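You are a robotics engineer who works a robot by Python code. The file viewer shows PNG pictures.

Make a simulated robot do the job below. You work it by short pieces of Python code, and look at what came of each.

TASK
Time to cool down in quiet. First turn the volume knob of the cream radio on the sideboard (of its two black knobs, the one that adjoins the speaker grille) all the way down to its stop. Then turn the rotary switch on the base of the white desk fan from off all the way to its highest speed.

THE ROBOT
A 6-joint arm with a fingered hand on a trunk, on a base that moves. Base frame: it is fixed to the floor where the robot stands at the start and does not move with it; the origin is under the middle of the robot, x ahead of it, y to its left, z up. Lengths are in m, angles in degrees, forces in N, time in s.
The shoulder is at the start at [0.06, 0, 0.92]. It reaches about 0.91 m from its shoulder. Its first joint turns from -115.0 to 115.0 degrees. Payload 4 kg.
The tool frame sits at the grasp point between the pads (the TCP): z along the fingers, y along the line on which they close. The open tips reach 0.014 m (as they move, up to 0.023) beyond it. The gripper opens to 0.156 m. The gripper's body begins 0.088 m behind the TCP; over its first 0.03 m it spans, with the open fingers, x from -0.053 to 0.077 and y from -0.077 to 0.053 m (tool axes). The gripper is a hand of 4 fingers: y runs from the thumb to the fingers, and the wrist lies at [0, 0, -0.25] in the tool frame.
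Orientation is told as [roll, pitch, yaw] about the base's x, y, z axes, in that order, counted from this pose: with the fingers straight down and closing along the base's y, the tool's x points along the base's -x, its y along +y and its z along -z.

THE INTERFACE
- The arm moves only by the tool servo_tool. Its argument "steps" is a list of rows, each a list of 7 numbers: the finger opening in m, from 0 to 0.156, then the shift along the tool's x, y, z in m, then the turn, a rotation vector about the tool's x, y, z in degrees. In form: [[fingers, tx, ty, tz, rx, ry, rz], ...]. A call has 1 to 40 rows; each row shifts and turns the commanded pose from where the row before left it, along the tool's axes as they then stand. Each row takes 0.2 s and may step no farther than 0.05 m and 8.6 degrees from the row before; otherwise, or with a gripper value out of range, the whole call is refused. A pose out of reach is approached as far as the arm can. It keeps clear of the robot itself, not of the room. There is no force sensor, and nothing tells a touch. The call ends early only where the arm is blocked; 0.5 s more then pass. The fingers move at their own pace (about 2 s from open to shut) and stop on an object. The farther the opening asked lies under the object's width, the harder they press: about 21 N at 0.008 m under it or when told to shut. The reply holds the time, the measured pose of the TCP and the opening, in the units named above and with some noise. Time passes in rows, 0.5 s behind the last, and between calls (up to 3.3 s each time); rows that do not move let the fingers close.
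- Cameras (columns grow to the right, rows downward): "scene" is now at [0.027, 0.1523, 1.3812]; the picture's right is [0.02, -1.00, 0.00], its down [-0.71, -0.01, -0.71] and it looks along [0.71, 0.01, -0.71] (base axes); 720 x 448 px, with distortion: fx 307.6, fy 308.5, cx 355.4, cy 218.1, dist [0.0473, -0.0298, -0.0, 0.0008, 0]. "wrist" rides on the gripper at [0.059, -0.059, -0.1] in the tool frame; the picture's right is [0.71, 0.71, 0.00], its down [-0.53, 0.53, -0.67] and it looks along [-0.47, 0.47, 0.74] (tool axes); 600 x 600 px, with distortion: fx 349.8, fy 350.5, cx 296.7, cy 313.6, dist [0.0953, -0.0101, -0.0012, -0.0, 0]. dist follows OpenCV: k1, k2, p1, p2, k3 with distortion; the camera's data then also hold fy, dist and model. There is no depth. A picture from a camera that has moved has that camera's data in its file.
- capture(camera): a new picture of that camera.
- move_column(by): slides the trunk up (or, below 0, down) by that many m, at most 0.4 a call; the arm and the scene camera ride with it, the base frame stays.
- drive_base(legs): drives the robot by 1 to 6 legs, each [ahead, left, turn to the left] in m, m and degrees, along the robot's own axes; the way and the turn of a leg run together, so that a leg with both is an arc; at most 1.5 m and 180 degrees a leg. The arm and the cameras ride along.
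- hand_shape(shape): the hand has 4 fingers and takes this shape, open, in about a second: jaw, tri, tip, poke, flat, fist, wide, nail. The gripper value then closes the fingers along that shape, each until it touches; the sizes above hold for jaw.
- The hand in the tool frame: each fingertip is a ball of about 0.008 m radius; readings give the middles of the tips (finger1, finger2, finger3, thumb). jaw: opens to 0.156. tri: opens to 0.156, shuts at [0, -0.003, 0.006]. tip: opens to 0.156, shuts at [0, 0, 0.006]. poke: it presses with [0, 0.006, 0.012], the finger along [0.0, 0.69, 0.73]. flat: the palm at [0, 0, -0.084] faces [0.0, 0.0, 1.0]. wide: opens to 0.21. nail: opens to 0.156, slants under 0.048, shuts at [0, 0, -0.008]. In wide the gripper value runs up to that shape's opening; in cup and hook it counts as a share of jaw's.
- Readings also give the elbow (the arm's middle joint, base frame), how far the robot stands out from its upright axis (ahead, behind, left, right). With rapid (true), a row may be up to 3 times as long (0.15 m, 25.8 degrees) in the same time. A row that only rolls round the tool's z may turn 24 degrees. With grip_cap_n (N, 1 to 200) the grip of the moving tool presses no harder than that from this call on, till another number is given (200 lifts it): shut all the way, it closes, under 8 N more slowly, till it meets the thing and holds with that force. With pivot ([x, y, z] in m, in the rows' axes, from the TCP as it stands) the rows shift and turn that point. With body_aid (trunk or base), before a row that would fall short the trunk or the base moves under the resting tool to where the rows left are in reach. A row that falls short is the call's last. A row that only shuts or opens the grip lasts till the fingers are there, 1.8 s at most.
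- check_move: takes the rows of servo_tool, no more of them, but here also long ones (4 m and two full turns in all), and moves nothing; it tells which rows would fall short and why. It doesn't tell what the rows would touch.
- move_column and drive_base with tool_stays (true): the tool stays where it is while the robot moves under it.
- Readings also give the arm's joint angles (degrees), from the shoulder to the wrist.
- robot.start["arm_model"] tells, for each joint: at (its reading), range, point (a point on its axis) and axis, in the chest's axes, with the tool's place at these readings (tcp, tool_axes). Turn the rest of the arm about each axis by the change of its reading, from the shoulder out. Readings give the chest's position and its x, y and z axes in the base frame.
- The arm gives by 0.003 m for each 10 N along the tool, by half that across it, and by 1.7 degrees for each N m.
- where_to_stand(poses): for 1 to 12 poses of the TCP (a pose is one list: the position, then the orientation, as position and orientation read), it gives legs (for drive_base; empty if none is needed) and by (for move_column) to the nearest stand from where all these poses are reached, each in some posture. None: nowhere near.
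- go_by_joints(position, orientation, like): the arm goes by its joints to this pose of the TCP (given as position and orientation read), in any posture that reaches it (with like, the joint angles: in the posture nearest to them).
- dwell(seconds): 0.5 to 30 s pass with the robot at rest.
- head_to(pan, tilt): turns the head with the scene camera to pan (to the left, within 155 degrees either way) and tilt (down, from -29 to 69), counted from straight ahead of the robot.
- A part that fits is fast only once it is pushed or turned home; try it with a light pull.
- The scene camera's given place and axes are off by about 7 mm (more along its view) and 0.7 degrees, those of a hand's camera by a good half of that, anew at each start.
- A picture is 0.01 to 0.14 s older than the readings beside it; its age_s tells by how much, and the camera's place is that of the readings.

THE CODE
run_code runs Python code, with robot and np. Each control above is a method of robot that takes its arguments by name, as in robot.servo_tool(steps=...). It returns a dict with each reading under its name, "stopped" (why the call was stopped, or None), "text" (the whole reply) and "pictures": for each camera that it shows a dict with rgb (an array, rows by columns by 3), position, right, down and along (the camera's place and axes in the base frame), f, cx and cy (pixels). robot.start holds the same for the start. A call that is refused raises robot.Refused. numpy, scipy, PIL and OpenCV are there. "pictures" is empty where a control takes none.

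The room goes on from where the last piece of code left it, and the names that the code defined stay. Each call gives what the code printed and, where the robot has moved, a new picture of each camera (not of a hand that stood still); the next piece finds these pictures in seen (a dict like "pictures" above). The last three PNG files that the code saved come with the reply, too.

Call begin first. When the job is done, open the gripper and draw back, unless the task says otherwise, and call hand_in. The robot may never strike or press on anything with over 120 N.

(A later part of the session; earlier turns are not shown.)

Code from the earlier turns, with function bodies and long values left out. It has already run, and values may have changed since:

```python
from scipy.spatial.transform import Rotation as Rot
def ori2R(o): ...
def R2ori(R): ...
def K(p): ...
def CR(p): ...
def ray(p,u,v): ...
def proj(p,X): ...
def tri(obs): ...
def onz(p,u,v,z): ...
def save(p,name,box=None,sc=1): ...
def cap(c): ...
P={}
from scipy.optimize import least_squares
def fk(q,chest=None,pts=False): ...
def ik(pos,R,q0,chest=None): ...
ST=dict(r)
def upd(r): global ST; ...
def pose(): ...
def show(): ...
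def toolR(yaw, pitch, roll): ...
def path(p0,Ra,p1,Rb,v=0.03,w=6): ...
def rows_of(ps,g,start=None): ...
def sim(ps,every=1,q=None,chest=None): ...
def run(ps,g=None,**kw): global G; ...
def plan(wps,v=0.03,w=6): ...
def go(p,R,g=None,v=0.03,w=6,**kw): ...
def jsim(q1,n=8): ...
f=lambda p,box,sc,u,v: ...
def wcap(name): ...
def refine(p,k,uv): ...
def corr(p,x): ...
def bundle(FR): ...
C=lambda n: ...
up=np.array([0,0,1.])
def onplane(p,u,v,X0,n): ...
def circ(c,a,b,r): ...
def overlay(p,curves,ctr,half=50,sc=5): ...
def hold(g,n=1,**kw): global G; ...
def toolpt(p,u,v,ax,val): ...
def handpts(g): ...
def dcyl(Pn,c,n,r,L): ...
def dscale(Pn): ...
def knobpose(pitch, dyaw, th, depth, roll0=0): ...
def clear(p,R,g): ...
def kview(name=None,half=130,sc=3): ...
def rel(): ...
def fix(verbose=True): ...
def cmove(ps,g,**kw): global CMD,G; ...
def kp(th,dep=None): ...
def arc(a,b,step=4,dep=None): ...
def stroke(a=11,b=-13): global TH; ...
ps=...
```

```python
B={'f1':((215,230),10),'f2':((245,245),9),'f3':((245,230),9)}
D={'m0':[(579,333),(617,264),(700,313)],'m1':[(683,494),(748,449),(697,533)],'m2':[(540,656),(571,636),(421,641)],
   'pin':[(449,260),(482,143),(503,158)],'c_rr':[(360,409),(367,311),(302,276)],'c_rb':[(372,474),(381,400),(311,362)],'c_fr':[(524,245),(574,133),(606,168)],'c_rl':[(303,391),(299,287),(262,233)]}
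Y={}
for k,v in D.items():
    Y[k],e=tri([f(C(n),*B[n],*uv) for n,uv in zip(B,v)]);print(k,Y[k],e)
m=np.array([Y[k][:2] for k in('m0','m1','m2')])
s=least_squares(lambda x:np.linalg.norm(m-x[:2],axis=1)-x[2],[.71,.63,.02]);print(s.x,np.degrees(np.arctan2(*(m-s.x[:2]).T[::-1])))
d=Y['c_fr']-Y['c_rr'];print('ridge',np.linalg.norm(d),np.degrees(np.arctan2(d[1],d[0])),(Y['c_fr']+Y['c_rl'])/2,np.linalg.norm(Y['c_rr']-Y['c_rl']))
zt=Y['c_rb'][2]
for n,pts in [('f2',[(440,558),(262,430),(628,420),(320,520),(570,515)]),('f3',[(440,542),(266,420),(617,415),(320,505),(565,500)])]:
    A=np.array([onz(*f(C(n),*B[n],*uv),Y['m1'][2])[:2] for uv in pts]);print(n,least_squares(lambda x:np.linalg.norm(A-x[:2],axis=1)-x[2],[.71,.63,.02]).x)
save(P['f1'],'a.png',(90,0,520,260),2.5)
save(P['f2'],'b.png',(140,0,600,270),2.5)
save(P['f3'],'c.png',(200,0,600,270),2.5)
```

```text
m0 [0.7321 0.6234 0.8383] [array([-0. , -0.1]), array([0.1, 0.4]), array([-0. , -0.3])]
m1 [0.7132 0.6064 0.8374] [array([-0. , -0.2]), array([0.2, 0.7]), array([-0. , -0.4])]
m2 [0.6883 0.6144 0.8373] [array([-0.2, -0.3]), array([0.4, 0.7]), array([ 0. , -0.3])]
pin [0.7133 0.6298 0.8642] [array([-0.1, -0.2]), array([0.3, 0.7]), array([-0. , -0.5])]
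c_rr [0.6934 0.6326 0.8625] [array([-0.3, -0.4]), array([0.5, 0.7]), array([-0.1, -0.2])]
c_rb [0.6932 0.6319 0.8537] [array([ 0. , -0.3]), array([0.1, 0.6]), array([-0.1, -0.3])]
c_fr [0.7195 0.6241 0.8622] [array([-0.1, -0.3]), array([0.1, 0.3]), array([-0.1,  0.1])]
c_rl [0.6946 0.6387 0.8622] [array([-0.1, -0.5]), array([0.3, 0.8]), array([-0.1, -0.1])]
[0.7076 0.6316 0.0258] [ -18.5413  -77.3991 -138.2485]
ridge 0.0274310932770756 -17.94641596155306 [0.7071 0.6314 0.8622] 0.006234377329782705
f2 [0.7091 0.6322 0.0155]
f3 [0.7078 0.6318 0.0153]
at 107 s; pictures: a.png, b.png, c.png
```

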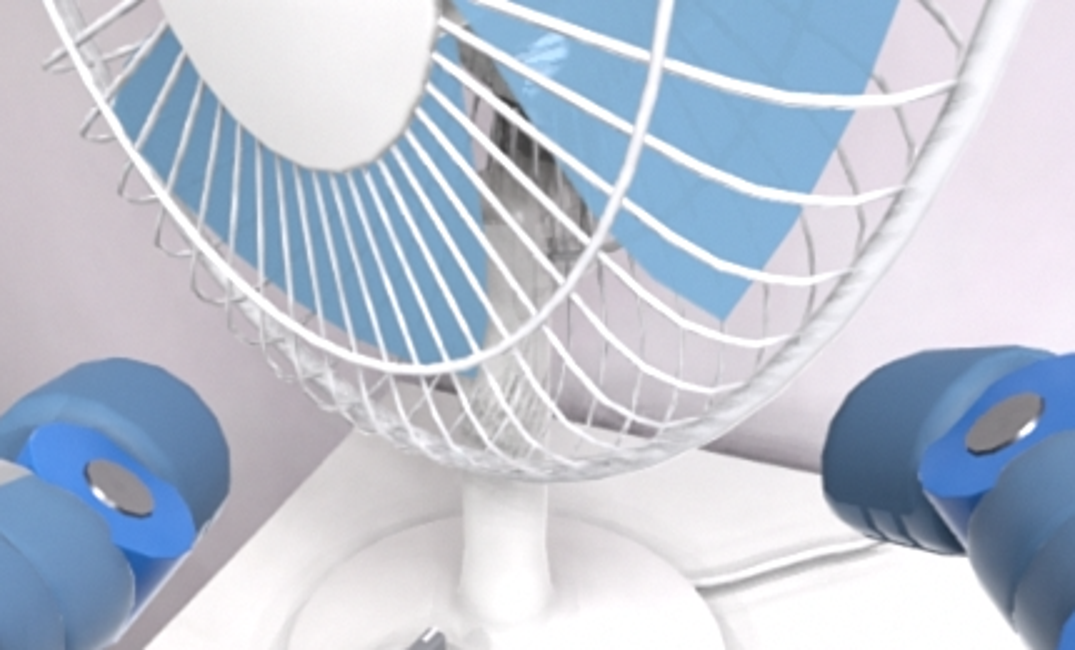

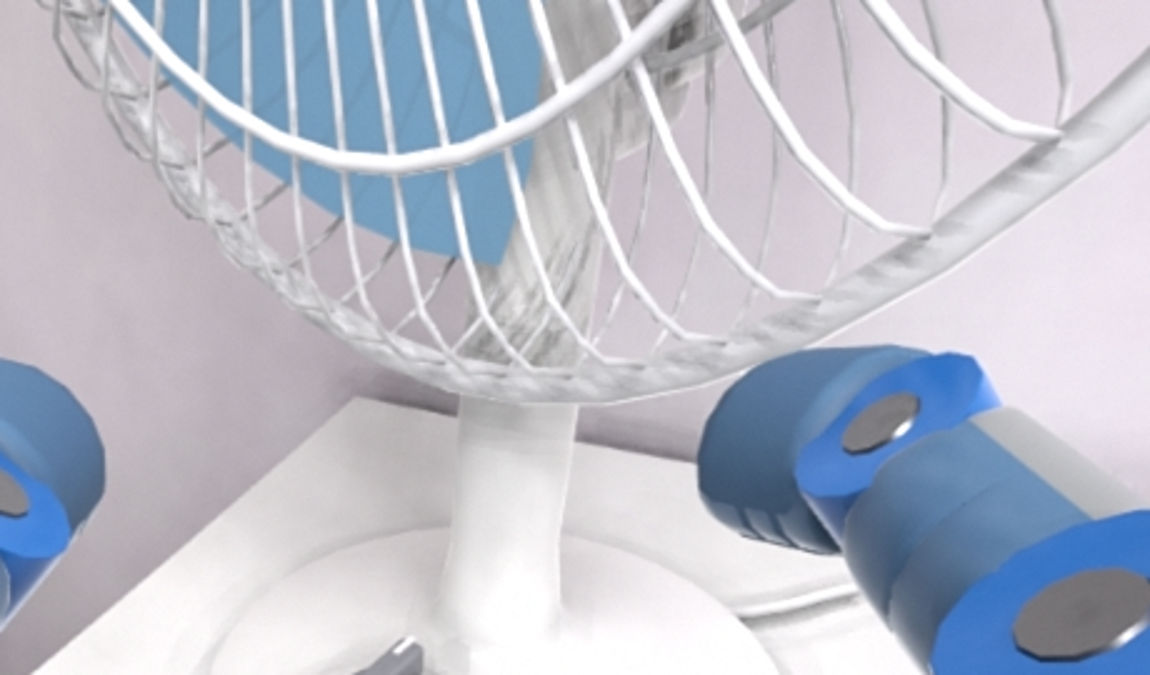

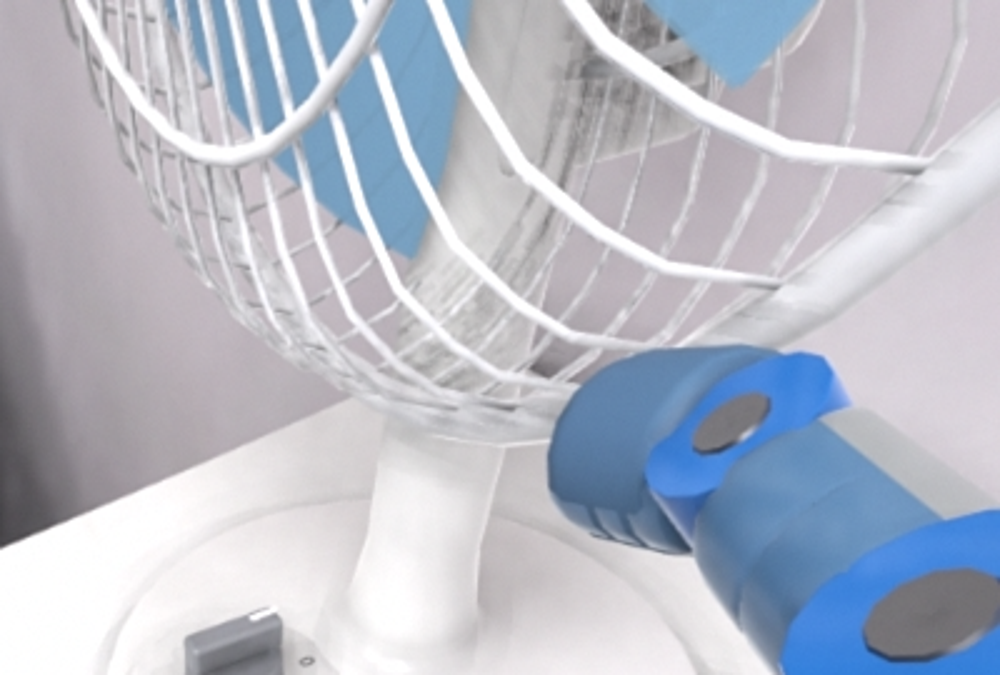

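```python
KF=np.array([0.7075,0.6317,0.8375]);yawF=-18.1
nF=np.array([np.cos(np.radians(yawF)),np.sin(np.radians(yawF)),0]);rF=np.array([nF[1],-nF[0],0])
B2={'f1':((90,0),2.5),'f2':((140,0),2.5),'f3':((200,0),2.5)}
ring={'f1':[(55,5),(120,135),(210,255),(310,340),(420,371),(520,330),(610,220),(655,70)],'f2':[(118,5),(210,100),(300,148),(390,165),(500,138),(600,78),(675,10)],'f3':[(85,10),(130,95),(180,143),(235,155),(310,110),(375,15)]}
rim={'f1':[(1010,10),(935,170),(850,300),(740,400),(640,455),(550,470)],'f2':[(1130,90),(1000,195),(850,300),(720,365),(580,390),(450,375),(330,315)],'f3':[(980,150),(880,235),(780,315)]}
def fitcirc(obs,x0,extra=[]):
    rs=[ray(*f(C(n),*B2[n],*uv)) for n in obs for uv in obs[n]]+[ray(*e) for e in extra]
    def geo(x):
        t=np.radians(x[3]);ax=nF*np.cos(t)-up*np.sin(t);u2=np.cross(rF,ax)
        return KF+nF*x[0]+rF*x[4]+up*x[1],ax,u2
    def res(x):
        c,ax,u2=geo(x);return [np.linalg.norm(o+d*((c-o)@ax)/(d@ax)-c)-x[2] for o,d in rs]+[x[4]*.3]
    s=least_squares(res,x0);print(s.x,np.abs(s.fun).max());return s.x,geo(s.x)
ex=[f(P['s3'],(270,80),4,*uv) for uv in[(455,121),(246,300),(668,320),(455,515),(310,180),(610,185)]]
xr,gr=fitcirc(ring,[0,.22,.08,0,0]);xo,go_=fitcirc(rim,[0.03,.22,.13,0,0],ex)
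# stem
for zz,o in[('foot',{'f1':(507,600),'f2':(502,600),'f3':(410,620)})]:
    print(zz,(lambda t:((t[0]-KF)@nF,(t[0]-KF)@rF,t[0][2],t[1]))(tri([f(C(n),*B2[n],*uv) for n,uv in o.items()])))
for n,row in[('f2',[(441,600),(562,600),(458,420),(577,420)]),('f3',[(345,610),(478,610),(380,450),(503,450)]),('f1',[(460,600),(552,600),(464,490),(548,490)])]:
    for i in(0,2):
        ps_=[onplane(*f(C(n),*B2[n],*uv),KF+nF*.06,C(n)['along']*[1,1,0]) for uv in row[i:i+2]];c=(ps_[0]+ps_[1])/2-KF
        print(n,np.array([c@nF,c@rF,c[2]+KF[2],np.linalg.norm(ps_[0]-ps_[1])/2]))
for z in(0.80,0.81,0.815):
  for n,pts in[('f2',[(222,290),(250,345),(340,375),(420,358),(458,295)]),('f3',[(243,280),(275,345),(350,378),(440,360),(485,295)])]:
    A=np.array([onz(C(n),*uv,z)[:2] for uv in pts]);x=least_squares(lambda x:np.linalg.norm(A-x[:2],axis=1)-x[2],[.75,.62,.09]).x;print(z,n,(x[:2]-KF[:2])@nF[:2],(x[:2]-KF[:2])@rF[:2],x[2])
cs=[circ(gr[0],rF,gr[2],xr[2]),circ(go_[0],rF,go_[2],xo[2]),circ(KF,rF,nF,.0153),circ(KF,rF,nF,.034)]
save(np.hstack([overlay(C(n),cs,KF+up*.06,220,1) for n in B2]),'a.png',None,1.4)
```

```text
[-0.0088  0.2264  0.0838  1.6636 -0.0007] 0.0009115751786060305
[0.0259 0.2296 0.1292 2.3708 0.0034] 0.0033423839790473198
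foot (np.float64(0.059582547048282405), np.float64(0.00483627524868721), np.float64(0.8495547796259767), [array([ 0.6, -0.8]), array([0.9, 4.6]), array([-0.7, -4. ])])
f2 [0.0617 0.0023 0.8517 0.0199]
f2 [0.0612 0.0016 0.9105 0.0165]
f3 [0.0634 0.0017 0.8456 0.0215]
f3 [0.063  0.0015 0.9011 0.0167]
f1 [0.0614 0.0023 0.8459 0.0204]
f1 [0.0616 0.0025 0.9005 0.0165]
0.8 f2 0.07104527806141868 -0.0023460815285221274 0.10850287960083807
0.8 f3 0.07091827582239893 -0.006789155929142214 0.10830880216081078
0.81 f2 0.060816287595235975 0.0030475501323895806 0.10360583810827238
0.81 f3 0.06433124603440073 0.0008872094957671691 0.1037226853918779
0.815 f2 0.05570179233186126 0.005744365972759038 0.10115731734377768
0.815 f3 0.0610377308623084 0.0047253922457325395 0.10142962689677654
code11:17: RuntimeWarning: invalid value encountered in cast
  uv=(proj(p,cv)-[x0,y0]+.5)*sc;cv2.polylines(im,[uv.round().astype(np.int32)],False,(255,0,0),1)
at 107 s; pictures: a.png
```

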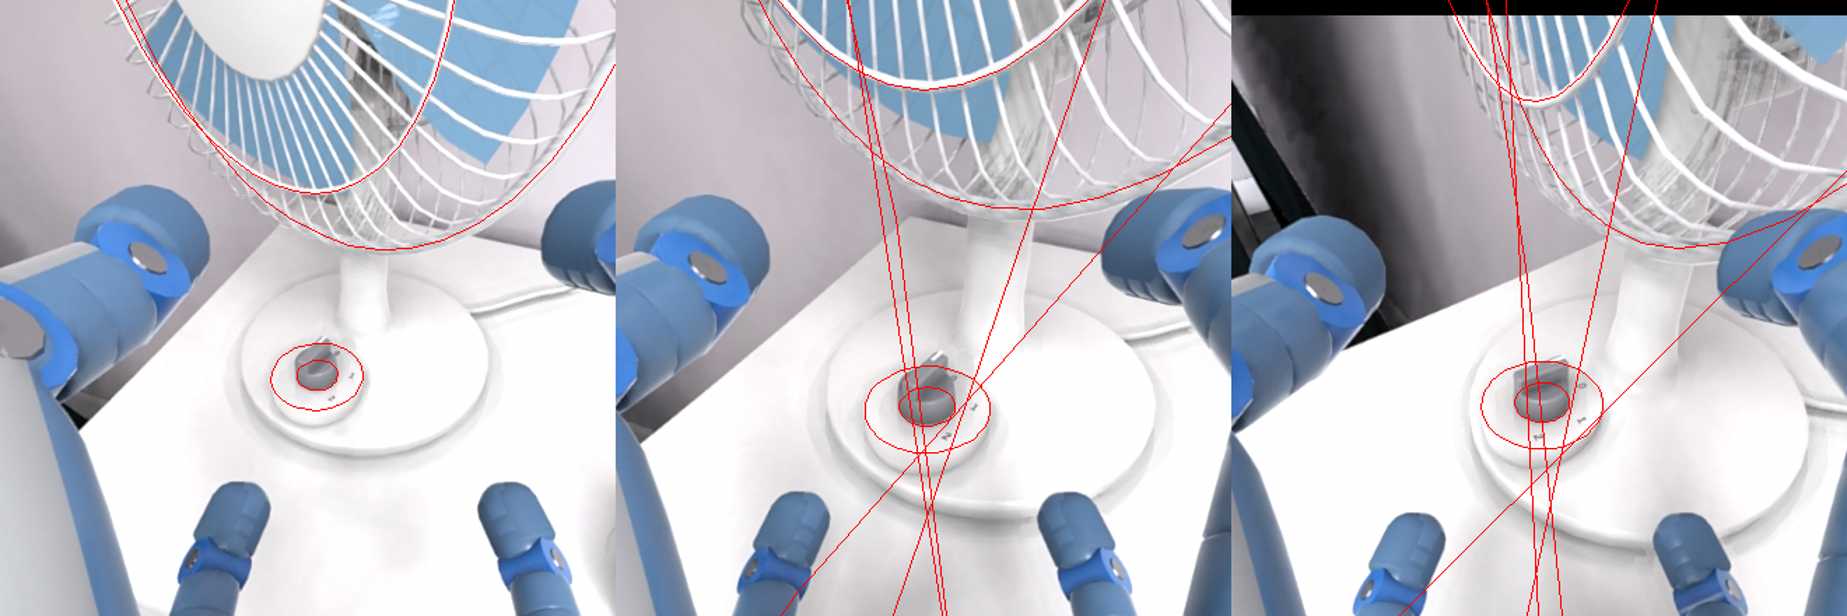

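```python
def fanpose(pitch,dyaw,zg=0.8485,rg=0.0325,back=0.0):
    R=toolR(yawF+dyaw,pitch,0);upv=R@np.array([1,-1,0])/2**.5
    g=np.array([KF[0],KF[1],zg]);h=R[:,2]*[1,1,0];h/=np.linalg.norm(h)
    return g-h*back+upv*rg/2**.5-R[:,2]*.006,R
def hand2(g):
    H=handpts(g);cam=[(0.059*t,-0.059*t,-0.108,r) for t,r in[(.6,.008),(.8,.008),(1.03,.018)]]
    return np.vstack([H,cam])
def clearF(p,R,g):
    H=hand2(g);W=H[:,:3]@R.T+p;rad=H[:,3]
    c0=KF+nF*.061;rr=np.linalg.norm((W-c0)[:,:2],axis=1);dome=np.where(rr<.108,.838-.026*(rr/.104)**2,.80)
    o=dict(cage=(dcyl(W,np.array([*(KF+nF*-.016)[:2],1.066]),nF,.134,.09)-rad).min(),stem=(dcyl(W,c0,up,.02,.2)-rad).min(),
      plate=(dcyl(W,KF-up*.03,up,.034,.03)-rad).min(),base=(W[:,2]-rad-dome).min(),knob=(dcyl(W,KF,up,.015,.016)-rad).min())
    return {k:round(float(v)*1e3,1) for k,v in o.items()}
for pitch in(10,15,20,25,30,35):
    for dy in(0,30,40):
        print(pitch,dy,clearF(*fanpose(pitch,dy),0.049),clearF(*fanpose(pitch,dy),0.058))
```

```text
10 0 {'cage': 14.4, 'stem': 28.8, 'plate': -5.0, 'base': 10.0, 'knob': -1.0} {'cage': 12.9, 'stem': 29.6, 'plate': -6.3, 'base': 7.7, 'knob': 2.2}
10 30 {'cage': 12.7, 'stem': 16.5, 'plate': -5.0, 'base': 4.5, 'knob': -1.0} {'cage': 11.9, 'stem': 15.5, 'plate': -6.3, 'base': 1.6, 'knob': 2.2}
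10 40 {'cage': 13.0, 'stem': 13.0, 'plate': -5.0, 'base': 2.6, 'knob': -1.0} {'cage': 12.1, 'stem': 11.4, 'plate': -6.3, 'base': -0.5, 'knob': 2.2}
15 0 {'cage': 10.3, 'stem': 25.2, 'plate': -3.8, 'base': 11.5, 'knob': -1.0} {'cage': 9.3, 'stem': 25.9, 'plate': -5.3, 'base': 9.1, 'knob': 2.2}
15 30 {'cage': 9.2, 'stem': 12.6, 'plate': -3.8, 'base': 6.1, 'knob': -1.0} {'cage': 8.4, 'stem': 11.3, 'plate': -5.3, 'base': 3.4, 'knob': 2.2}
15 40 {'cage': 9.2, 'stem': 9.4, 'plate': -3.8, 'base': 4.2, 'knob': -1.0} {'cage': 8.2, 'stem': 7.4, 'plate': -5.3, 'base': 1.3, 'knob': 2.2}
20 0 {'cage': 5.6, 'stem': 21.8, 'plate': -2.6, 'base': 11.7, 'knob': -1.0} {'cage': 4.7, 'stem': 22.4, 'plate': -4.2, 'base': 9.4, 'knob': 2.2}
20 30 {'cage': 5.8, 'stem': 8.9, 'plate': -2.6, 'base': 7.7, 'knob': -1.0} {'cage': 5.2, 'stem': 7.3, 'plate': -4.2, 'base': 5.1, 'knob': 2.2}
20 40 {'cage': 5.9, 'stem': 6.0, 'plate': -2.6, 'base': 5.8, 'knob': -1.0} {'cage': 5.0, 'stem': 3.6, 'plate': -4.2, 'base': 3.1, 'knob': 2.2}
25 0 {'cage': 2.6, 'stem': 18.5, 'plate': -1.3, 'base': 11.7, 'knob': -1.0} {'cage': 1.8, 'stem': 19.0, 'plate': -3.2, 'base': 9.6, 'knob': 2.2}
25 30 {'cage': 1.3, 'stem': 5.2, 'plate': -1.3, 'base': 8.3, 'knob': -1.0} {'cage': 0.8, 'stem': 3.4, 'plate': -3.2, 'base': 5.7, 'knob': 2.2}
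25 40 {'cage': 1.5, 'stem': 2.8, 'plate': -1.3, 'base': 7.1, 'knob': -1.0} {'cage': 1.2, 'stem': 0.1, 'plate': -3.2, 'base': 4.5, 'knob': 2.2}
30 0 {'cage': -0.7, 'stem': 15.4, 'plate': 0.0, 'base': 11.7, 'knob': -1.0} {'cage': -1.4, 'stem': 15.8, 'plate': -2.2, 'base': 9.8, 'knob': 2.2}
30 30 {'cage': -4.0, 'stem': 1.8, 'plate': 0.0, 'base': 8.3, 'knob': -1.0} {'cage': -4.3, 'stem': -0.4, 'plate': -2.2, 'base': 5.9, 'knob': 2.2}
30 40 {'cage': -4.3, 'stem': -0.3, 'plate': 0.0, 'base': 7.4, 'knob': -1.0} {'cage': -4.5, 'stem': -3.3, 'plate': -2.2, 'base': 4.8, 'knob': 2.2}
35 0 {'cage': -4.3, 'stem': 12.6, 'plate': 1.3, 'base': 11.7, 'knob': -1.0} {'cage': -4.8, 'stem': 13.0, 'plate': -1.1, 'base': 10.0, 'knob': 2.2}
35 30 {'cage': -9.5, 'stem': -1.5, 'plate': 1.3, 'base': 8.3, 'knob': -1.0} {'cage': -9.5, 'stem': -4.0, 'plate': -1.1, 'base': 6.1, 'knob': 2.2}
35 40 {'cage': -10.3, 'stem': -3.6, 'plate': 1.3, 'base': 7.4, 'knob': -1.0} {'cage': -10.3, 'stem': -6.7, 'plate': -1.1, 'base': 5.0, 'knob': 2.2}
at 107 s; pictures: none, as the robot has not moved
```

```python
ps=[fanpose(18,d,0.8515) for d in range(40,-41,-10)]
sim(ps,1,q=[5,20,0,110,-40,-40,150])
pf=np.array([0.50,0.58,1.10]);Rf=toolR(5,25,0)
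qa,e=ik(pf,Rf,ST['joint angles']);print(qa,e)
qb,e=ik(pf,Rf,[5,0,0,120,-20,-40,150]);print(qb,e)
for pf_,Rf_ in [((0.56,0.55,1.08),toolR(20,15,0)),((0.55,0.56,1.0),toolR(15,12,0))]:
    print(ik(np.array(pf_),Rf_,ST['joint angles']),ik(np.array(pf_),Rf_,[5,0,0,120,-20,-40,150]))
```

```text
0 [0.709 0.632 0.875] [  7.8  25.7   0.  111.3 -50.1 -37.9 168.3] 0.0
1 [0.709 0.632 0.875] [  2.6  23.6   0.  114.8 -26.3 -32.6 153. ] 0.0
2 [0.709 0.632 0.875] [ -3.1  22.9   0.  115.9   2.1 -30.8 133.5] 0.0
3 [0.709 0.632 0.875] [ -8.7  23.8   0.  114.5  30.1 -33.2 114.4] 0.0
4 [0.709 0.631 0.875] [-13.7  26.1   0.  110.6  53.1 -38.8  99.9] 0.0
5 [0.709 0.631 0.875] [-17.8  29.8   0.  104.6  70.5 -46.4  89.9] 0.0
6 [0.709 0.631 0.875] [-20.8  34.6   0.   96.4  83.8 -55.   82.9] 0.0
7 [0.708 0.631 0.875] [-22.8  40.5   0.   86.2  94.  -64.2  77.7] 0.0
8 [0.708 0.631 0.875] [-23.8  47.6   0.   73.6 101.7 -74.   73.2] 0.0
[ 16.8 -18.    0.  112.1  40.8  40.5  88.2] 0.2888
[ 16.8 -18.    0.  112.1  40.8  40.5  88.2] 0.2888
(array([ 26.2, -13.4,   0. , 123.4,  88.8,  44.2,  31.6]), 0.0) (array([ 18.8, -14.8,   0. , 135.1, -53.5, -37.9, 172. ]), 0.2759)
(array([ 22.5, -11.8,   0. , 138.3, 116.3,  41.7,   2.4]), 0.0) (array([ 20.6, -11.1,   0. , 140.8, -53.7, -42.4, 172. ]), 0.0701)
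at 107 s; pictures: none, as the robot has not moved
```

```python
go((0.55,0.55,1.0),toolR(15,10,0),g=0.056)
upd(robot.move_column(by=0.2));show()
pf=np.array([0.56,0.68,1.19]);Rf=toolR(-18,12,0)
qb,e=ik(pf,Rf,[0,-5,0,130,30,-40,110]);print(qb,e);jsim(qb)
```

```text
{'time_s': 108.7, 'position': [0.5501, 0.5519, 0.9999], 'orientation': [-75.9, 44.5, 115.1], 'width': 0.0552, 'joint angles': [24.5, -10.3, 0.0, 138.7, 118.0, 45.3, -0.7], 'chest position': [-0.0001, 0.6018, 0.9198], 'robot x, y, heading': [-0.0037, 0.6051, 0.3]}
{'time_s': 111.7, 'position': [0.5497, 0.552, 1.1991], 'orientation': [-75.9, 44.5, 115.3], 'width': 0.0568, 'joint angles': [24.6, -10.3, 0.0, 138.7, 117.8, 45.5, -0.6], 'chest position': [-0.0006, 0.6037, 1.12], 'robot x, y, heading': [-0.0037, 0.6051, 0.3]}
[-29.6  -4.5   0.  133.2  70.9 -49.8  86.1] 0.0
0.0 [0.549 0.553 1.199] [ 0.95  0.26 -0.17]
0.12 [0.552 0.58  1.154] [ 0.9   0.25 -0.36]
0.25 [0.55  0.598 1.119] [ 0.84  0.2  -0.5 ]
0.38 [0.548 0.609 1.095] [ 0.8   0.11 -0.59]
0.5 [0.547 0.615 1.087] [ 0.78 -0.   -0.62]
0.62 [0.55  0.622 1.093] [ 0.79 -0.12 -0.6 ]
0.75 [0.555 0.633 1.113] [ 0.83 -0.21 -0.52]
0.88 [0.56  0.652 1.146] [ 0.88 -0.28 -0.38]
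1.0 [0.56 0.68 1.19] [ 0.93 -0.3  -0.21]
at 112 s; pictures: scene, wrist
```

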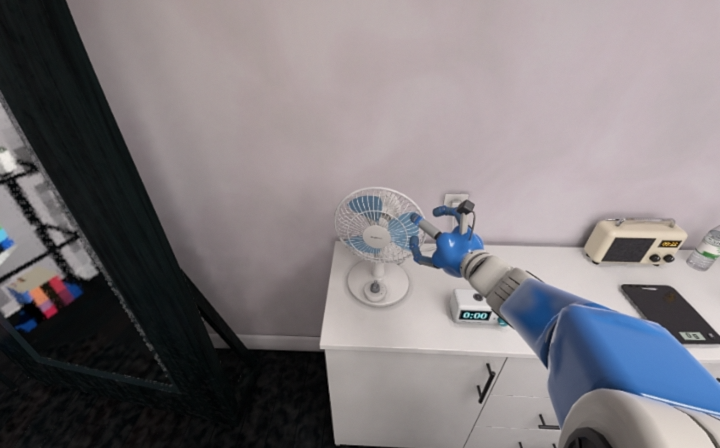

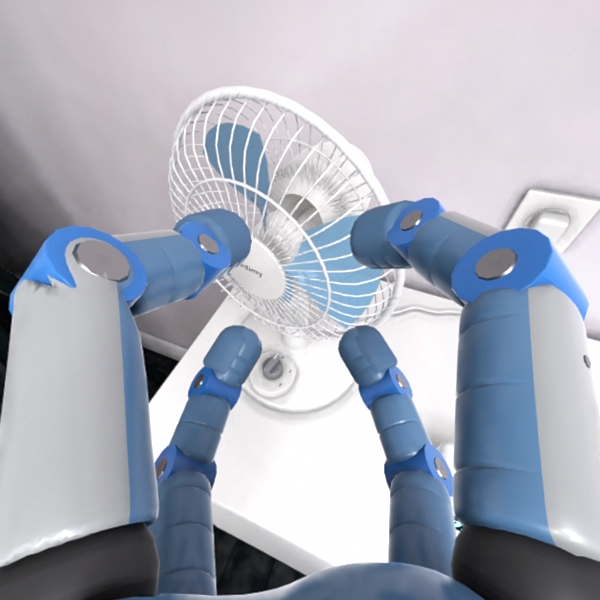

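```python
pf=np.array([0.545,0.65,1.12]);Rf=toolR(-15,28,0)
qb,e=ik(pf,Rf,[-20,-5,0,130,70,-30,80]);print(qb,e);jsim(qb)
upd(robot.go_by_joints(position=pf.tolist(),orientation=R2ori(Rf).tolist(),like=qb.tolist()));show()
```

```text
[-20.8  -7.    0.  136.6  79.6 -31.7  75.9] 0.0
0.0 [0.549 0.553 1.199] [ 0.95  0.26 -0.17]
0.12 [0.551 0.578 1.161] [ 0.91  0.26 -0.33]
0.25 [0.548 0.596 1.128] [ 0.86  0.23 -0.45]
0.38 [0.544 0.609 1.104] [ 0.82  0.17 -0.55]
0.5 [0.54  0.617 1.088] [ 0.79  0.09 -0.61]
0.62 [0.539 0.623 1.081] [ 0.77  0.   -0.63]
0.75 [0.539 0.629 1.085] [ 0.78 -0.09 -0.62]
0.88 [0.542 0.637 1.098] [ 0.81 -0.17 -0.56]
1.0 [0.545 0.65  1.12 ] [ 0.85 -0.23 -0.47]
{'time_s': 114.2, 'position': [0.5448, 0.6496, 1.1199], 'orientation': [-53.1, 38.5, 100.2], 'width': 0.0568, 'joint angles': [-21.1, -7.1, 0.0, 136.6, 80.0, -31.8, 75.6], 'chest position': [-0.0004, 0.6035, 1.12], 'robot x, y, heading': [-0.0037, 0.6051, 0.3]}
at 114 s; pictures: scene, wrist
```

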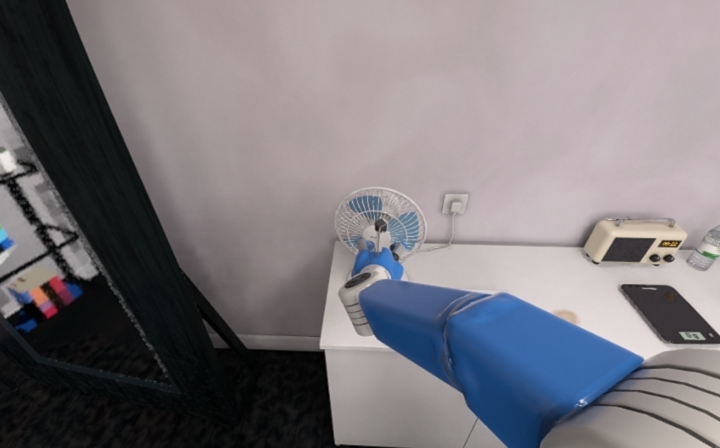

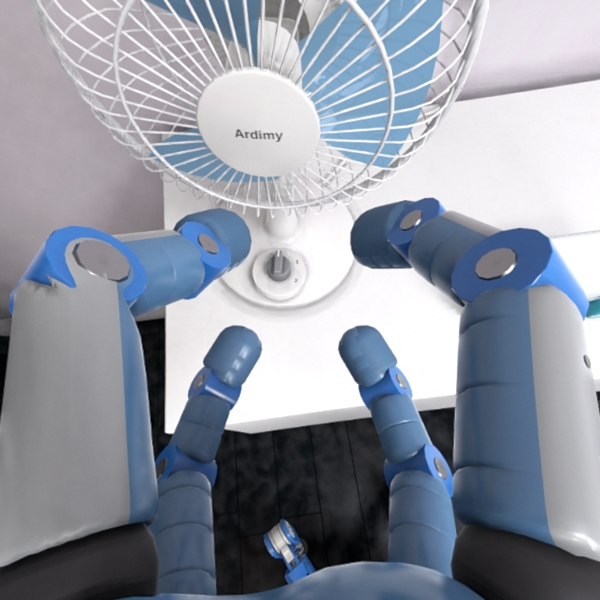

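```python
go((0.57,0.66,1.17),toolR(-15,15,0))
upd(robot.move_column(by=-0.2));show()
go((0.645,0.70,0.915),toolR(-45,12,0));wcap('f4')
go((0.64,0.655,0.905),toolR(-18,12,0));wcap('f5')
go((0.645,0.618,0.905),toolR(12,14,0));wcap('f6')
def fanim(p,half=70,sc=4):
    cs=[circ(KF,rF,nF,.0153),circ(KF+up*.016,rF,nF,.0146)]+[circ(Y[k],rF,nF,.002) for k in('m0','m1','m2')]
    return overlay(p,cs,KF+up*.01,half,sc)
save(np.hstack([fanim(C(n)) for n in('f4','f5','f6')]),'a.png')
p=C('f6');tp,tR=pose();print(ST['fingertips'])
save(P['f6'],'b.png',(130,290,470,520),3)
```

```text
{'time_s': 115.8, 'position': [0.5691, 0.6594, 1.17], 'orientation': [-69.2, 43.2, 89.6], 'width': 0.0568, 'joint angles': [-23.5, -4.9, 0.0, 134.8, 64.6, -41.8, 89.0], 'chest position': [-0.0007, 0.6036, 1.12], 'robot x, y, heading': [-0.0037, 0.6051, 0.3]}
{'time_s': 118.8, 'position': [0.5702, 0.6609, 0.9705], 'orientation': [-69.2, 43.2, 89.5], 'width': 0.0568, 'joint angles': [-23.5, -4.6, 0.0, 134.9, 64.3, -42.0, 89.5], 'chest position': [0.0005, 0.6017, 0.9213], 'robot x, y, heading': [-0.0037, 0.6051, 0.3]}
{'time_s': 120.8, 'position': [0.6455, 0.6987, 0.9151], 'orientation': [-73.2, 43.7, 56.6], 'width': 0.0568, 'joint angles': [-33.1, 33.1, 0.0, 96.3, 92.1, -73.4, 82.9], 'chest position': [0.0001, 0.6016, 0.9213], 'robot x, y, heading': [-0.0037, 0.6051, 0.3]}
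{'time_s': 123.0, 'position': [0.6401, 0.6557, 0.9045], 'orientation': [-73.5, 44.0, 83.7], 'width': 0.0568, 'joint angles': [-20.3, 16.7, 0.0, 125.0, 51.7, -50.4, 105.1], 'chest position': [0.0005, 0.6018, 0.9212], 'robot x, y, heading': [-0.0037, 0.6051, 0.3]}
{'time_s': 124.5, 'position': [0.6455, 0.6188, 0.9054], 'orientation': [-70.3, 43.2, 115.6], 'width': 0.0568, 'joint angles': [5.8, 12.4, 0.0, 128.9, -27.5, -39.9, 152.4], 'chest position': [0.0004, 0.6018, 0.9213], 'robot x, y, heading': [-0.0037, 0.6051, 0.3]}
[[0.0359, -0.0003, 0.0062], [-0.0005, 0.0359, 0.0071], [-0.0362, -0.0003, 0.0057], [0.0006, -0.0365, 0.0069]]
at 124 s; pictures: scene, wrist, a.png, b.png
```

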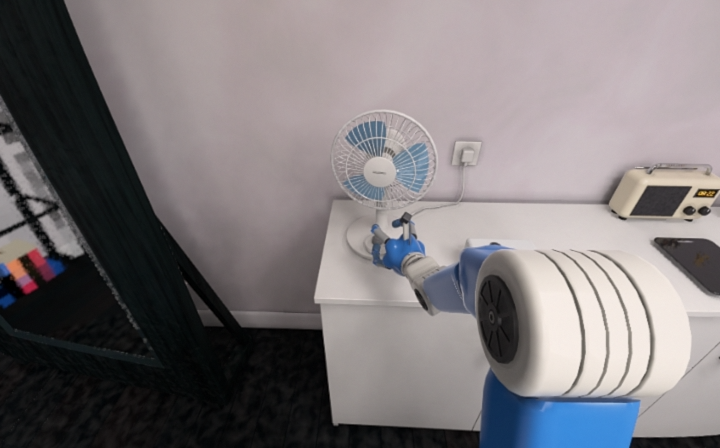

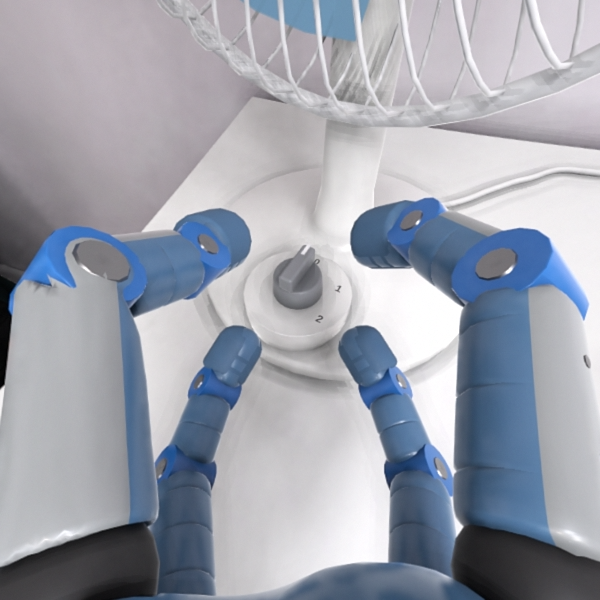

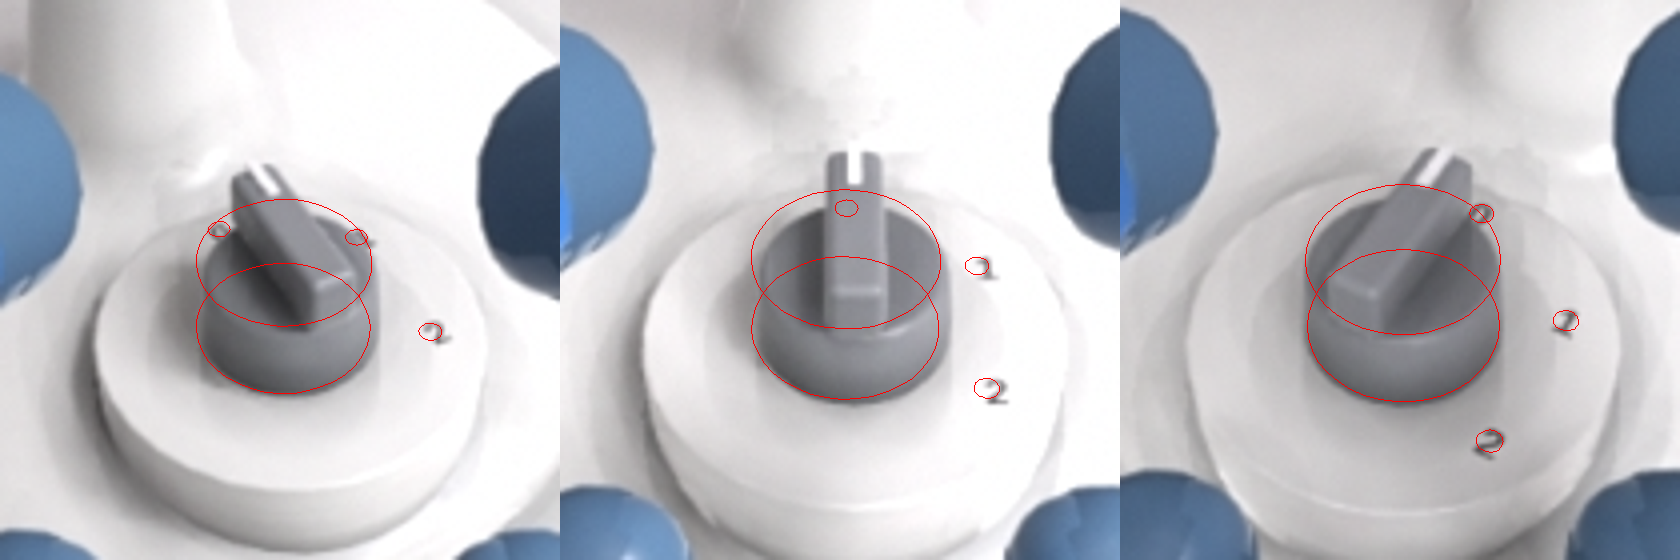

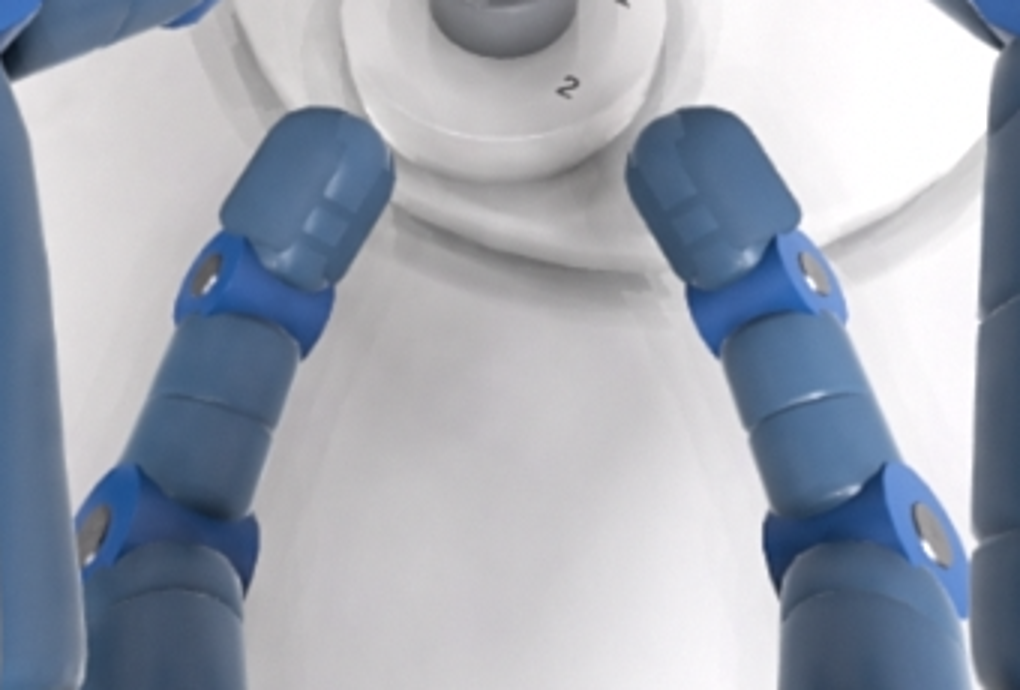

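```python
def ov(n,i,u,v,half=70,sc=4):
    c=proj(C(n),KF+up*.01)[0].astype(int)-half;return (C(n),c[0]+(u-560*i)/sc-.5,c[1]+v/sc-.5)
D2={'m1':[None,(986,269),(1565,323)],'m2':[(438,334),(996,391),(1489,443)],'pin':[(272,192),(853,182),(1422,181)],'c_rr':[(352,276),(879,290),(1377,295)],'c_rl':[(314,288),(832,290),(1333,283)]}
for k,v in D2.items():
    obs=[f(C(n),*B[n],*uv) for n,uv in zip(B,D[k])]+[ov(n,i,*uv) for i,(n,uv) in enumerate(zip(('f4','f5','f6'),v)) if uv]
    Xn,e=tri(obs);print(k,Xn,(Xn-Y[k])*1e3,np.array(e).tolist())
for i,(n,lo,hi) in enumerate([('f4',(290,394),(285,336)),('f5',(853,403),(853,340)),('f6',(1403,404),(1403,336))]):
    h=C(n)['along']*[1,1,0];h/=np.linalg.norm(h)
    print(n,onplane(*ov(n,i,*lo),KF-h*.0153,h),onplane(*ov(n,i,*hi),KF-h*.0143,h))
p=C('f6');tp,tR=pose()
g=lambda u,v:(130+u/3-.5,290+v/3-.5)
print('f2',toolpt(p,*g(813,273),0,0.007),toolpt(p,*g(932,535),0,0.008))
print('f3',toolpt(p,*g(206,276),1,-0.007),toolpt(p,*g(93,536),1,-0.008))
```

```text
m1 [0.7118 0.6059 0.8386] [-1.4221 -0.4598  1.2271] [[-0.0, 0.0], [0.4, 0.9], [-0.8, -0.2], [-0.8, -0.8], [0.7, -0.0]]
m2 [0.6872 0.614  0.8382] [-1.1424 -0.4036  0.9095] [[-0.2, 0.0], [0.5, 1.1], [-0.7, 0.1], [-0.3, -1.0], [-1.0, -0.5], [0.5, 0.2]]
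pin [0.7125 0.6296 0.8645] [-0.8343 -0.2788  0.3449] [[-0.1, 0.2], [0.3, 1.1], [-0.6, -0.1], [-0.2, -0.9], [-0.9, -0.9], [0.5, 0.3]]
c_rr [0.6925 0.6323 0.8626] [-0.9194 -0.3028  0.0986] [[-0.3, 0.2], [0.4, 1.6], [-0.7, 0.6], [-0.4, -1.8], [-1.0, -1.0], [-0.2, -0.3]]
c_rl [0.6942 0.6386 0.8622] [-0.4165 -0.0808 -0.0256] [[-0.2, -0.2], [0.2, 1.2], [-0.5, 0.2], [0.1, -0.5], [-0.7, -0.1], [0.5, -1.0]]
f4 [0.696  0.6418 0.8372] [0.6974 0.6418 0.8507]
f5 [0.6926 0.6352 0.8364] [0.6936 0.6351 0.8505]
f6 [0.6925 0.6286 0.8368] [0.6935 0.6287 0.8526]
f2 [ 0.007   0.0546 -0.0069] [ 0.008   0.0638 -0.0402]
f3 [-0.0503 -0.007  -0.0096] [-0.0587 -0.008  -0.042 ]
at 124 s; pictures: none, as the robot has not moved
```

```python
KF=np.array([0.7070,0.6315,0.8378])
def hand2(g):
    rt=g/2+0.008;out=[]
    for a,(o,b,kn) in enumerate([(.0145,.015,.055),(.018,.0145,.058),(.0145,.015,.055),(.009,.018,.056)]):
        e=np.array([np.cos(a*np.pi/2),np.sin(a*np.pi/2),0]);z=np.array([0,0,1.])
        J=[e*rt+z*.006,e*(rt+o)+z*(.006-b),e*(kn+(rt-.028)*.6)-z*.040,e*.041-z*.09,e*.04-z*.125]
        for i,rad in enumerate([.008,.009,.0095,.012]):
            for t in np.linspace(0,1,8): out.append((*(J[i]+(J[i+1]-J[i])*t),rad))
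    for zz in np.linspace(-.12,-.2,6): out.append((0,0,zz,.043))
    out+=[(0,0,-.25,.06)]+[(0.059*t,-0.059*t,-0.108,r) for t,r in[(.6,.008),(.8,.008),(1.03,.018)]]
    return np.array(out)
Rz90=Rot.from_euler('z',-90,degrees=True).as_matrix()
FP=20
def fp(d,dz=0,back=0.001,pitch=None):
    p,R=fanpose(pitch or FP,d,0.8500+dz,0.0325,back);return p,R@Rz90
for pit in(17,20,23):
  for d in(32,0,-32): print(pit,d,clearF(*fp(d,pitch=pit),0.049),clearF(*fp(d,.003,pitch=pit),0.058))
ps=plan([fp(30,0.05,0.08)]);sim(ps,4)
run(ps,0.058);show()
go(*fp(30,0.012,0.045),v=0.015);wcap('f7')
save(fanim(C('f7'),110,4),'a.png')
```

```text
17 32 {'cage': 4.7, 'stem': 12.4, 'plate': -1.1, 'base': 9.4, 'knob': 0.0} {'cage': 0.7, 'stem': 10.9, 'plate': 0.6, 'base': 9.7, 'knob': 3.2}
17 0 {'cage': 5.9, 'stem': 25.7, 'plate': -1.1, 'base': 14.5, 'knob': 0.0} {'cage': 2.0, 'stem': 26.3, 'plate': 0.6, 'base': 15.1, 'knob': 3.2}
17 -32 {'cage': 6.2, 'stem': 12.4, 'plate': -1.1, 'base': 10.9, 'knob': 0.0} {'cage': 2.0, 'stem': 10.9, 'plate': 0.6, 'base': 11.0, 'knob': 3.2}
20 32 {'cage': 2.9, 'stem': 10.2, 'plate': -0.3, 'base': 10.4, 'knob': 0.0} {'cage': -1.2, 'stem': 8.4, 'plate': 1.3, 'base': 10.8, 'knob': 3.2}
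20 0 {'cage': 2.7, 'stem': 23.7, 'plate': -0.3, 'base': 14.5, 'knob': 0.0} {'cage': -1.0, 'stem': 24.2, 'plate': 1.3, 'base': 15.2, 'knob': 3.2}
20 -32 {'cage': 4.3, 'stem': 10.2, 'plate': -0.3, 'base': 10.9, 'knob': 0.0} {'cage': 0.2, 'stem': 8.4, 'plate': 1.3, 'base': 11.1, 'knob': 3.2}
23 32 {'cage': 0.8, 'stem': 8.0, 'plate': 0.6, 'base': 10.9, 'knob': 0.0} {'cage': -2.8, 'stem': 6.1, 'plate': 2.1, 'base': 11.2, 'knob': 3.3}
23 0 {'cage': 0.5, 'stem': 21.7, 'plate': 0.6, 'base': 14.5, 'knob': 0.0} {'cage': -3.5, 'stem': 22.2, 'plate': 2.1, 'base': 15.3, 'knob': 3.3}
23 -32 {'cage': 1.6, 'stem': 8.0, 'plate': 0.6, 'base': 10.9, 'knob': 0.0} {'cage': -1.9, 'stem': 6.1, 'plate': 2.1, 'base': 11.2, 'knob': 3.3}
0 [0.645 0.619 0.907] [  5.6  11.9   0.  128.9 -27.9 -39.  147.3] 0.0
4 [0.641 0.618 0.911] [  6.2  10.3   0.  128.8 -31.9 -36.7 128.3] 0.0
8 [0.637 0.617 0.916] [  6.5   8.5   0.  128.7 -35.1 -33.8 109. ] 0.0
12 [0.634 0.616 0.92 ] [  6.3   6.7   0.  128.6 -36.9 -30.6  88.7] 0.0
15 [0.631 0.615 0.924] [  5.8   5.4   0.  128.7 -37.2 -28.3  72.5] 0.0
{'time_s': 128.0, 'position': [0.6301, 0.6144, 0.9238], 'orientation': [63.4, 41.6, -96.5], 'width': 0.058, 'joint angles': [6.1, 5.5, 0.0, 129.0, -37.2, -29.0, 72.1], 'chest position': [0.0004, 0.6017, 0.9213], 'robot x, y, heading': [-0.0037, 0.6051, 0.3]}
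{'time_s': 129.2, 'position': [0.6642, 0.6246, 0.8865], 'orientation': [62.5, 41.6, -96.8], 'width': 0.058, 'joint angles': [4.2, 15.3, 0.0, 123.4, -30.4, -31.3, 65.9], 'chest position': [0.0001, 0.6016, 0.9213], 'robot x, y, heading': [-0.0037, 0.6051, 0.3]}
at 129 s; pictures: scene, wrist, a.png
```

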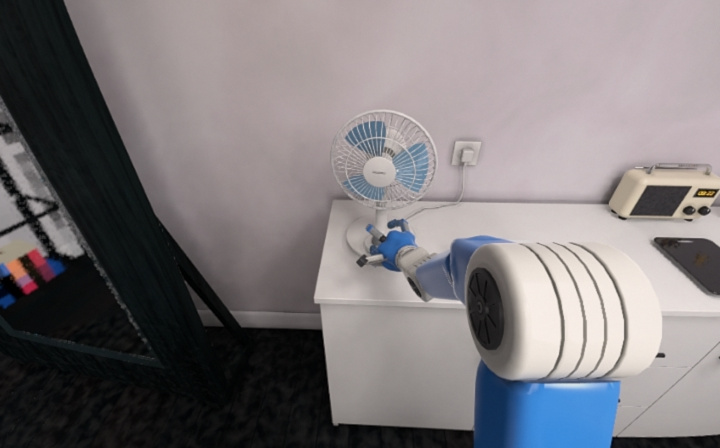

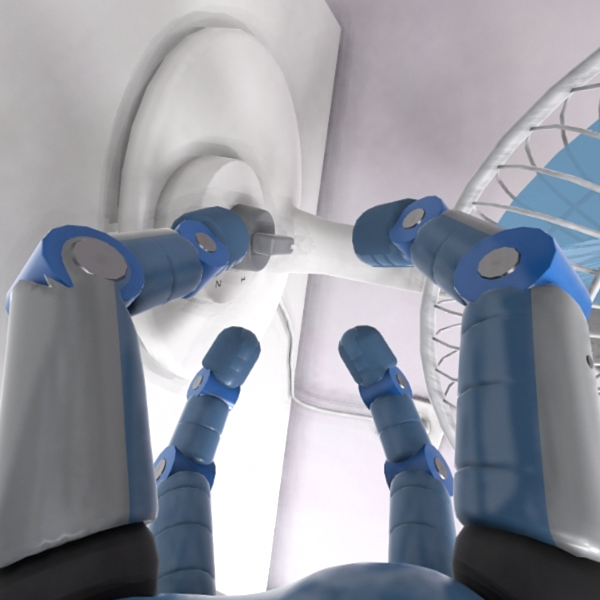

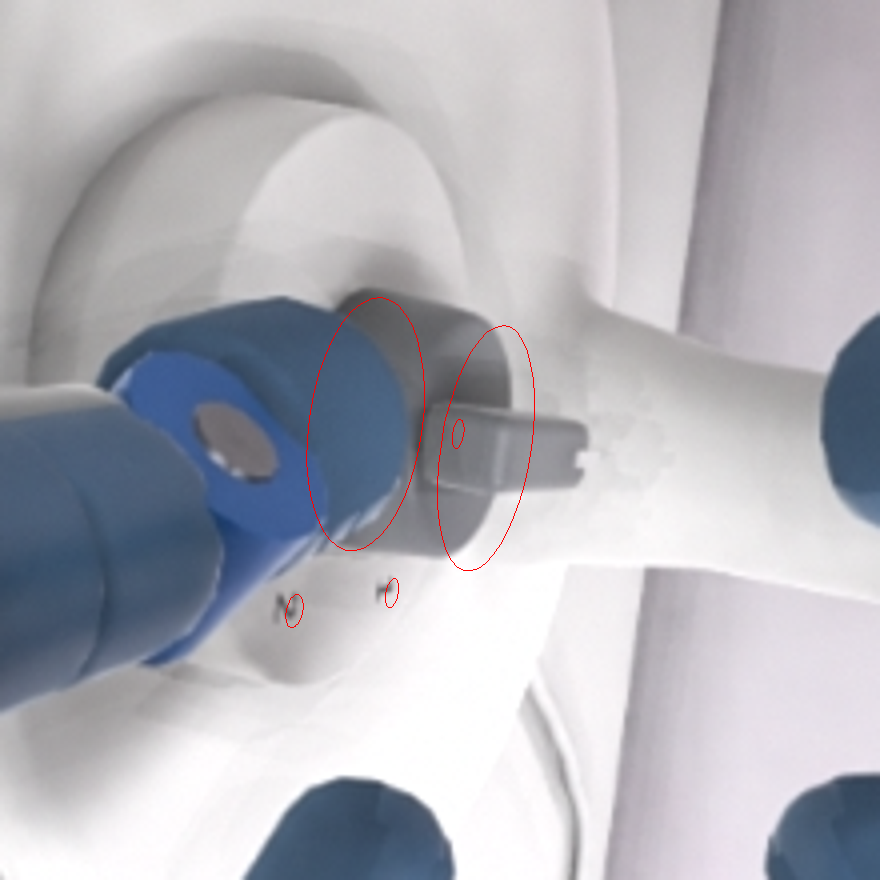

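```python
KF=np.array([0.7070,0.6315,0.8370]);FP=19
def fp(d,dz=0,back=0.001,pitch=None):
    p,R=fanpose(pitch or FP,d,0.8480+dz,0.0325,back);return p,R@Rz90
for d in(32,0,-32): print(d,clearF(*fp(d),0.049),clearF(*fp(d,.0025),0.057))
def relF():
    p,R=pose();t=np.array(ST['fingertips'])@R.T+p-KF
    h=R[:,2]*[1,1,0];h/=np.linalg.norm(h);r_=np.array([h[1],-h[0],0])
    print('head',round(np.degrees(np.arctan2(h[1],h[0]))-yawF,1),'w',ST['width'],'f3,thumb (fwd,right,up mm)',(np.c_[t@h,t@r_,t@up][2:]*1e3).round(1).tolist())
def fanim(p,half=70,sc=4):
    cs=[circ(KF,rF,nF,.0153),circ(KF+up*.0143,rF,nF,.0143)]+[circ(KF+.0258*(nF*np.cos(a)+rF*np.sin(a)),rF,nF,.002) for a in np.radians([0,60,120])]
    return overlay(p,cs,KF+up*.015,half,sc)
CMD=pose()
cmove([fp(30,dz,b) for dz,b in[(0.009,0.038),(0.006,0.030),(0.004,0.022)]],0.058);relF();wcap('f8')
save(np.rot90(fanim(C('f8'),130,3)),'a.png')
```

```text
32 {'cage': 5.4, 'stem': 10.9, 'plate': -1.6, 'base': 8.1, 'knob': 0.0} {'cage': 1.9, 'stem': 9.4, 'plate': -0.3, 'base': 8.2, 'knob': 2.9}
0 {'cage': 5.4, 'stem': 24.4, 'plate': -1.6, 'base': 12.5, 'knob': 0.0} {'cage': 2.2, 'stem': 24.8, 'plate': -0.3, 'base': 12.9, 'knob': 2.9}
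-32 {'cage': 6.8, 'stem': 10.9, 'plate': -1.6, 'base': 8.9, 'knob': 0.0} {'cage': 3.3, 'stem': 9.4, 'plate': -0.3, 'base': 8.8, 'knob': 2.9}
head 29.9 w 0.058 f3,thumb (fwd,right,up mm) [[-22.5, 25.7, 11.3], [-22.1, -26.9, 12.0]]
at 130 s; pictures: scene, wrist, a.png
```

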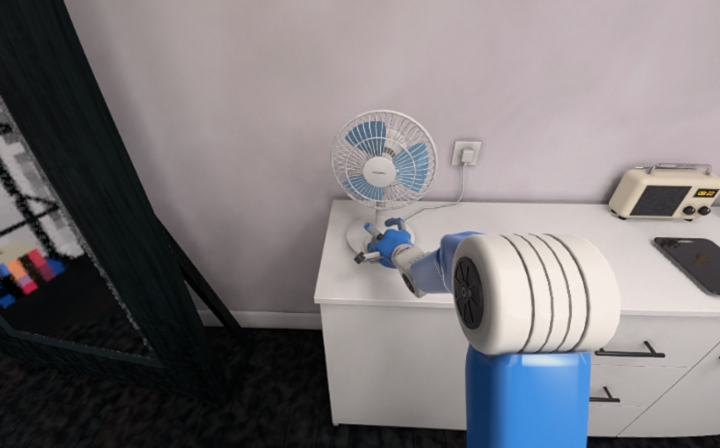

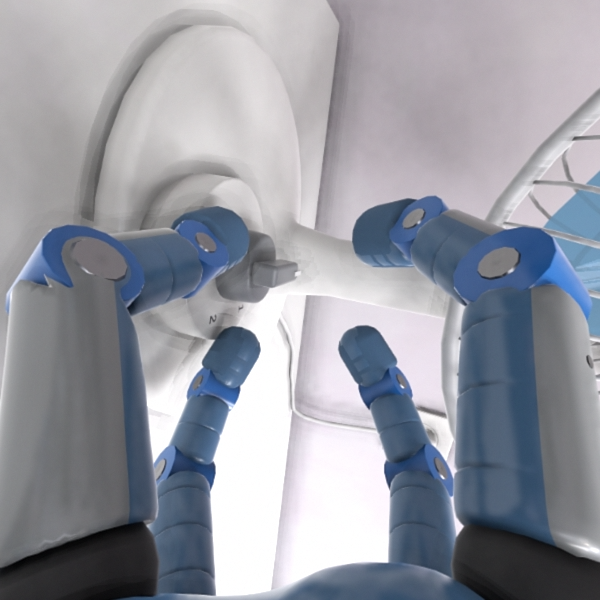

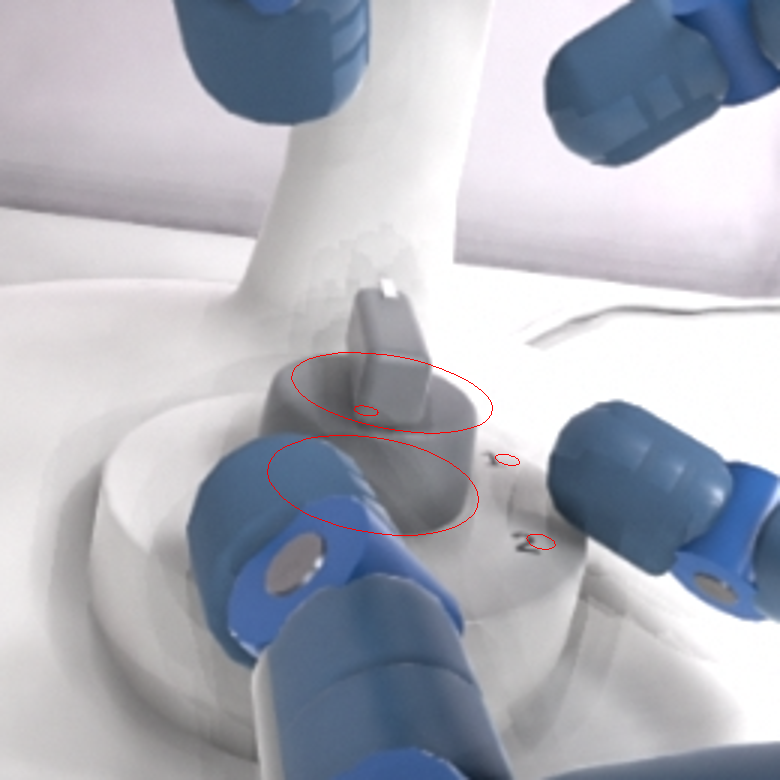

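```python
for i in range(4):
    upd(robot.dwell(seconds=0.5));relF();p=cap('wrist');print(ST['position'],p['position'],proj(C(p),KF+up*.0143))
P['f8']=p
save(np.rot90(fanim(C('f8'),65,7)),'a.png')
```

```text
head 29.8 w 0.058 f3,thumb (fwd,right,up mm) [[-22.2, 25.8, 11.0], [-21.8, -26.8, 11.7]]
[0.688, 0.6276, 0.8749] [0.5798 0.6896 0.9063] [[263.9461 275.0036]]
head 29.8 w 0.058 f3,thumb (fwd,right,up mm) [[-22.3, 25.9, 10.9], [-21.9, -26.7, 11.6]]
[0.6879, 0.6275, 0.8748] [0.5798 0.6895 0.9063] [[263.9939 274.7617]]
head 29.8 w 0.058 f3,thumb (fwd,right,up mm) [[-22.3, 25.9, 11.0], [-21.9, -26.7, 11.7]]
[0.6879, 0.6275, 0.8749] [0.5798 0.6895 0.9063] [[263.9489 274.773 ]]
head 29.8 w 0.058 f3,thumb (fwd,right,up mm) [[-22.3, 25.9, 11.0], [-21.9, -26.7, 11.7]]
[0.6879, 0.6275, 0.8749] [0.5798 0.6895 0.9063] [[263.9812 274.7763]]
at 132 s; pictures: scene, wrist, a.png
```

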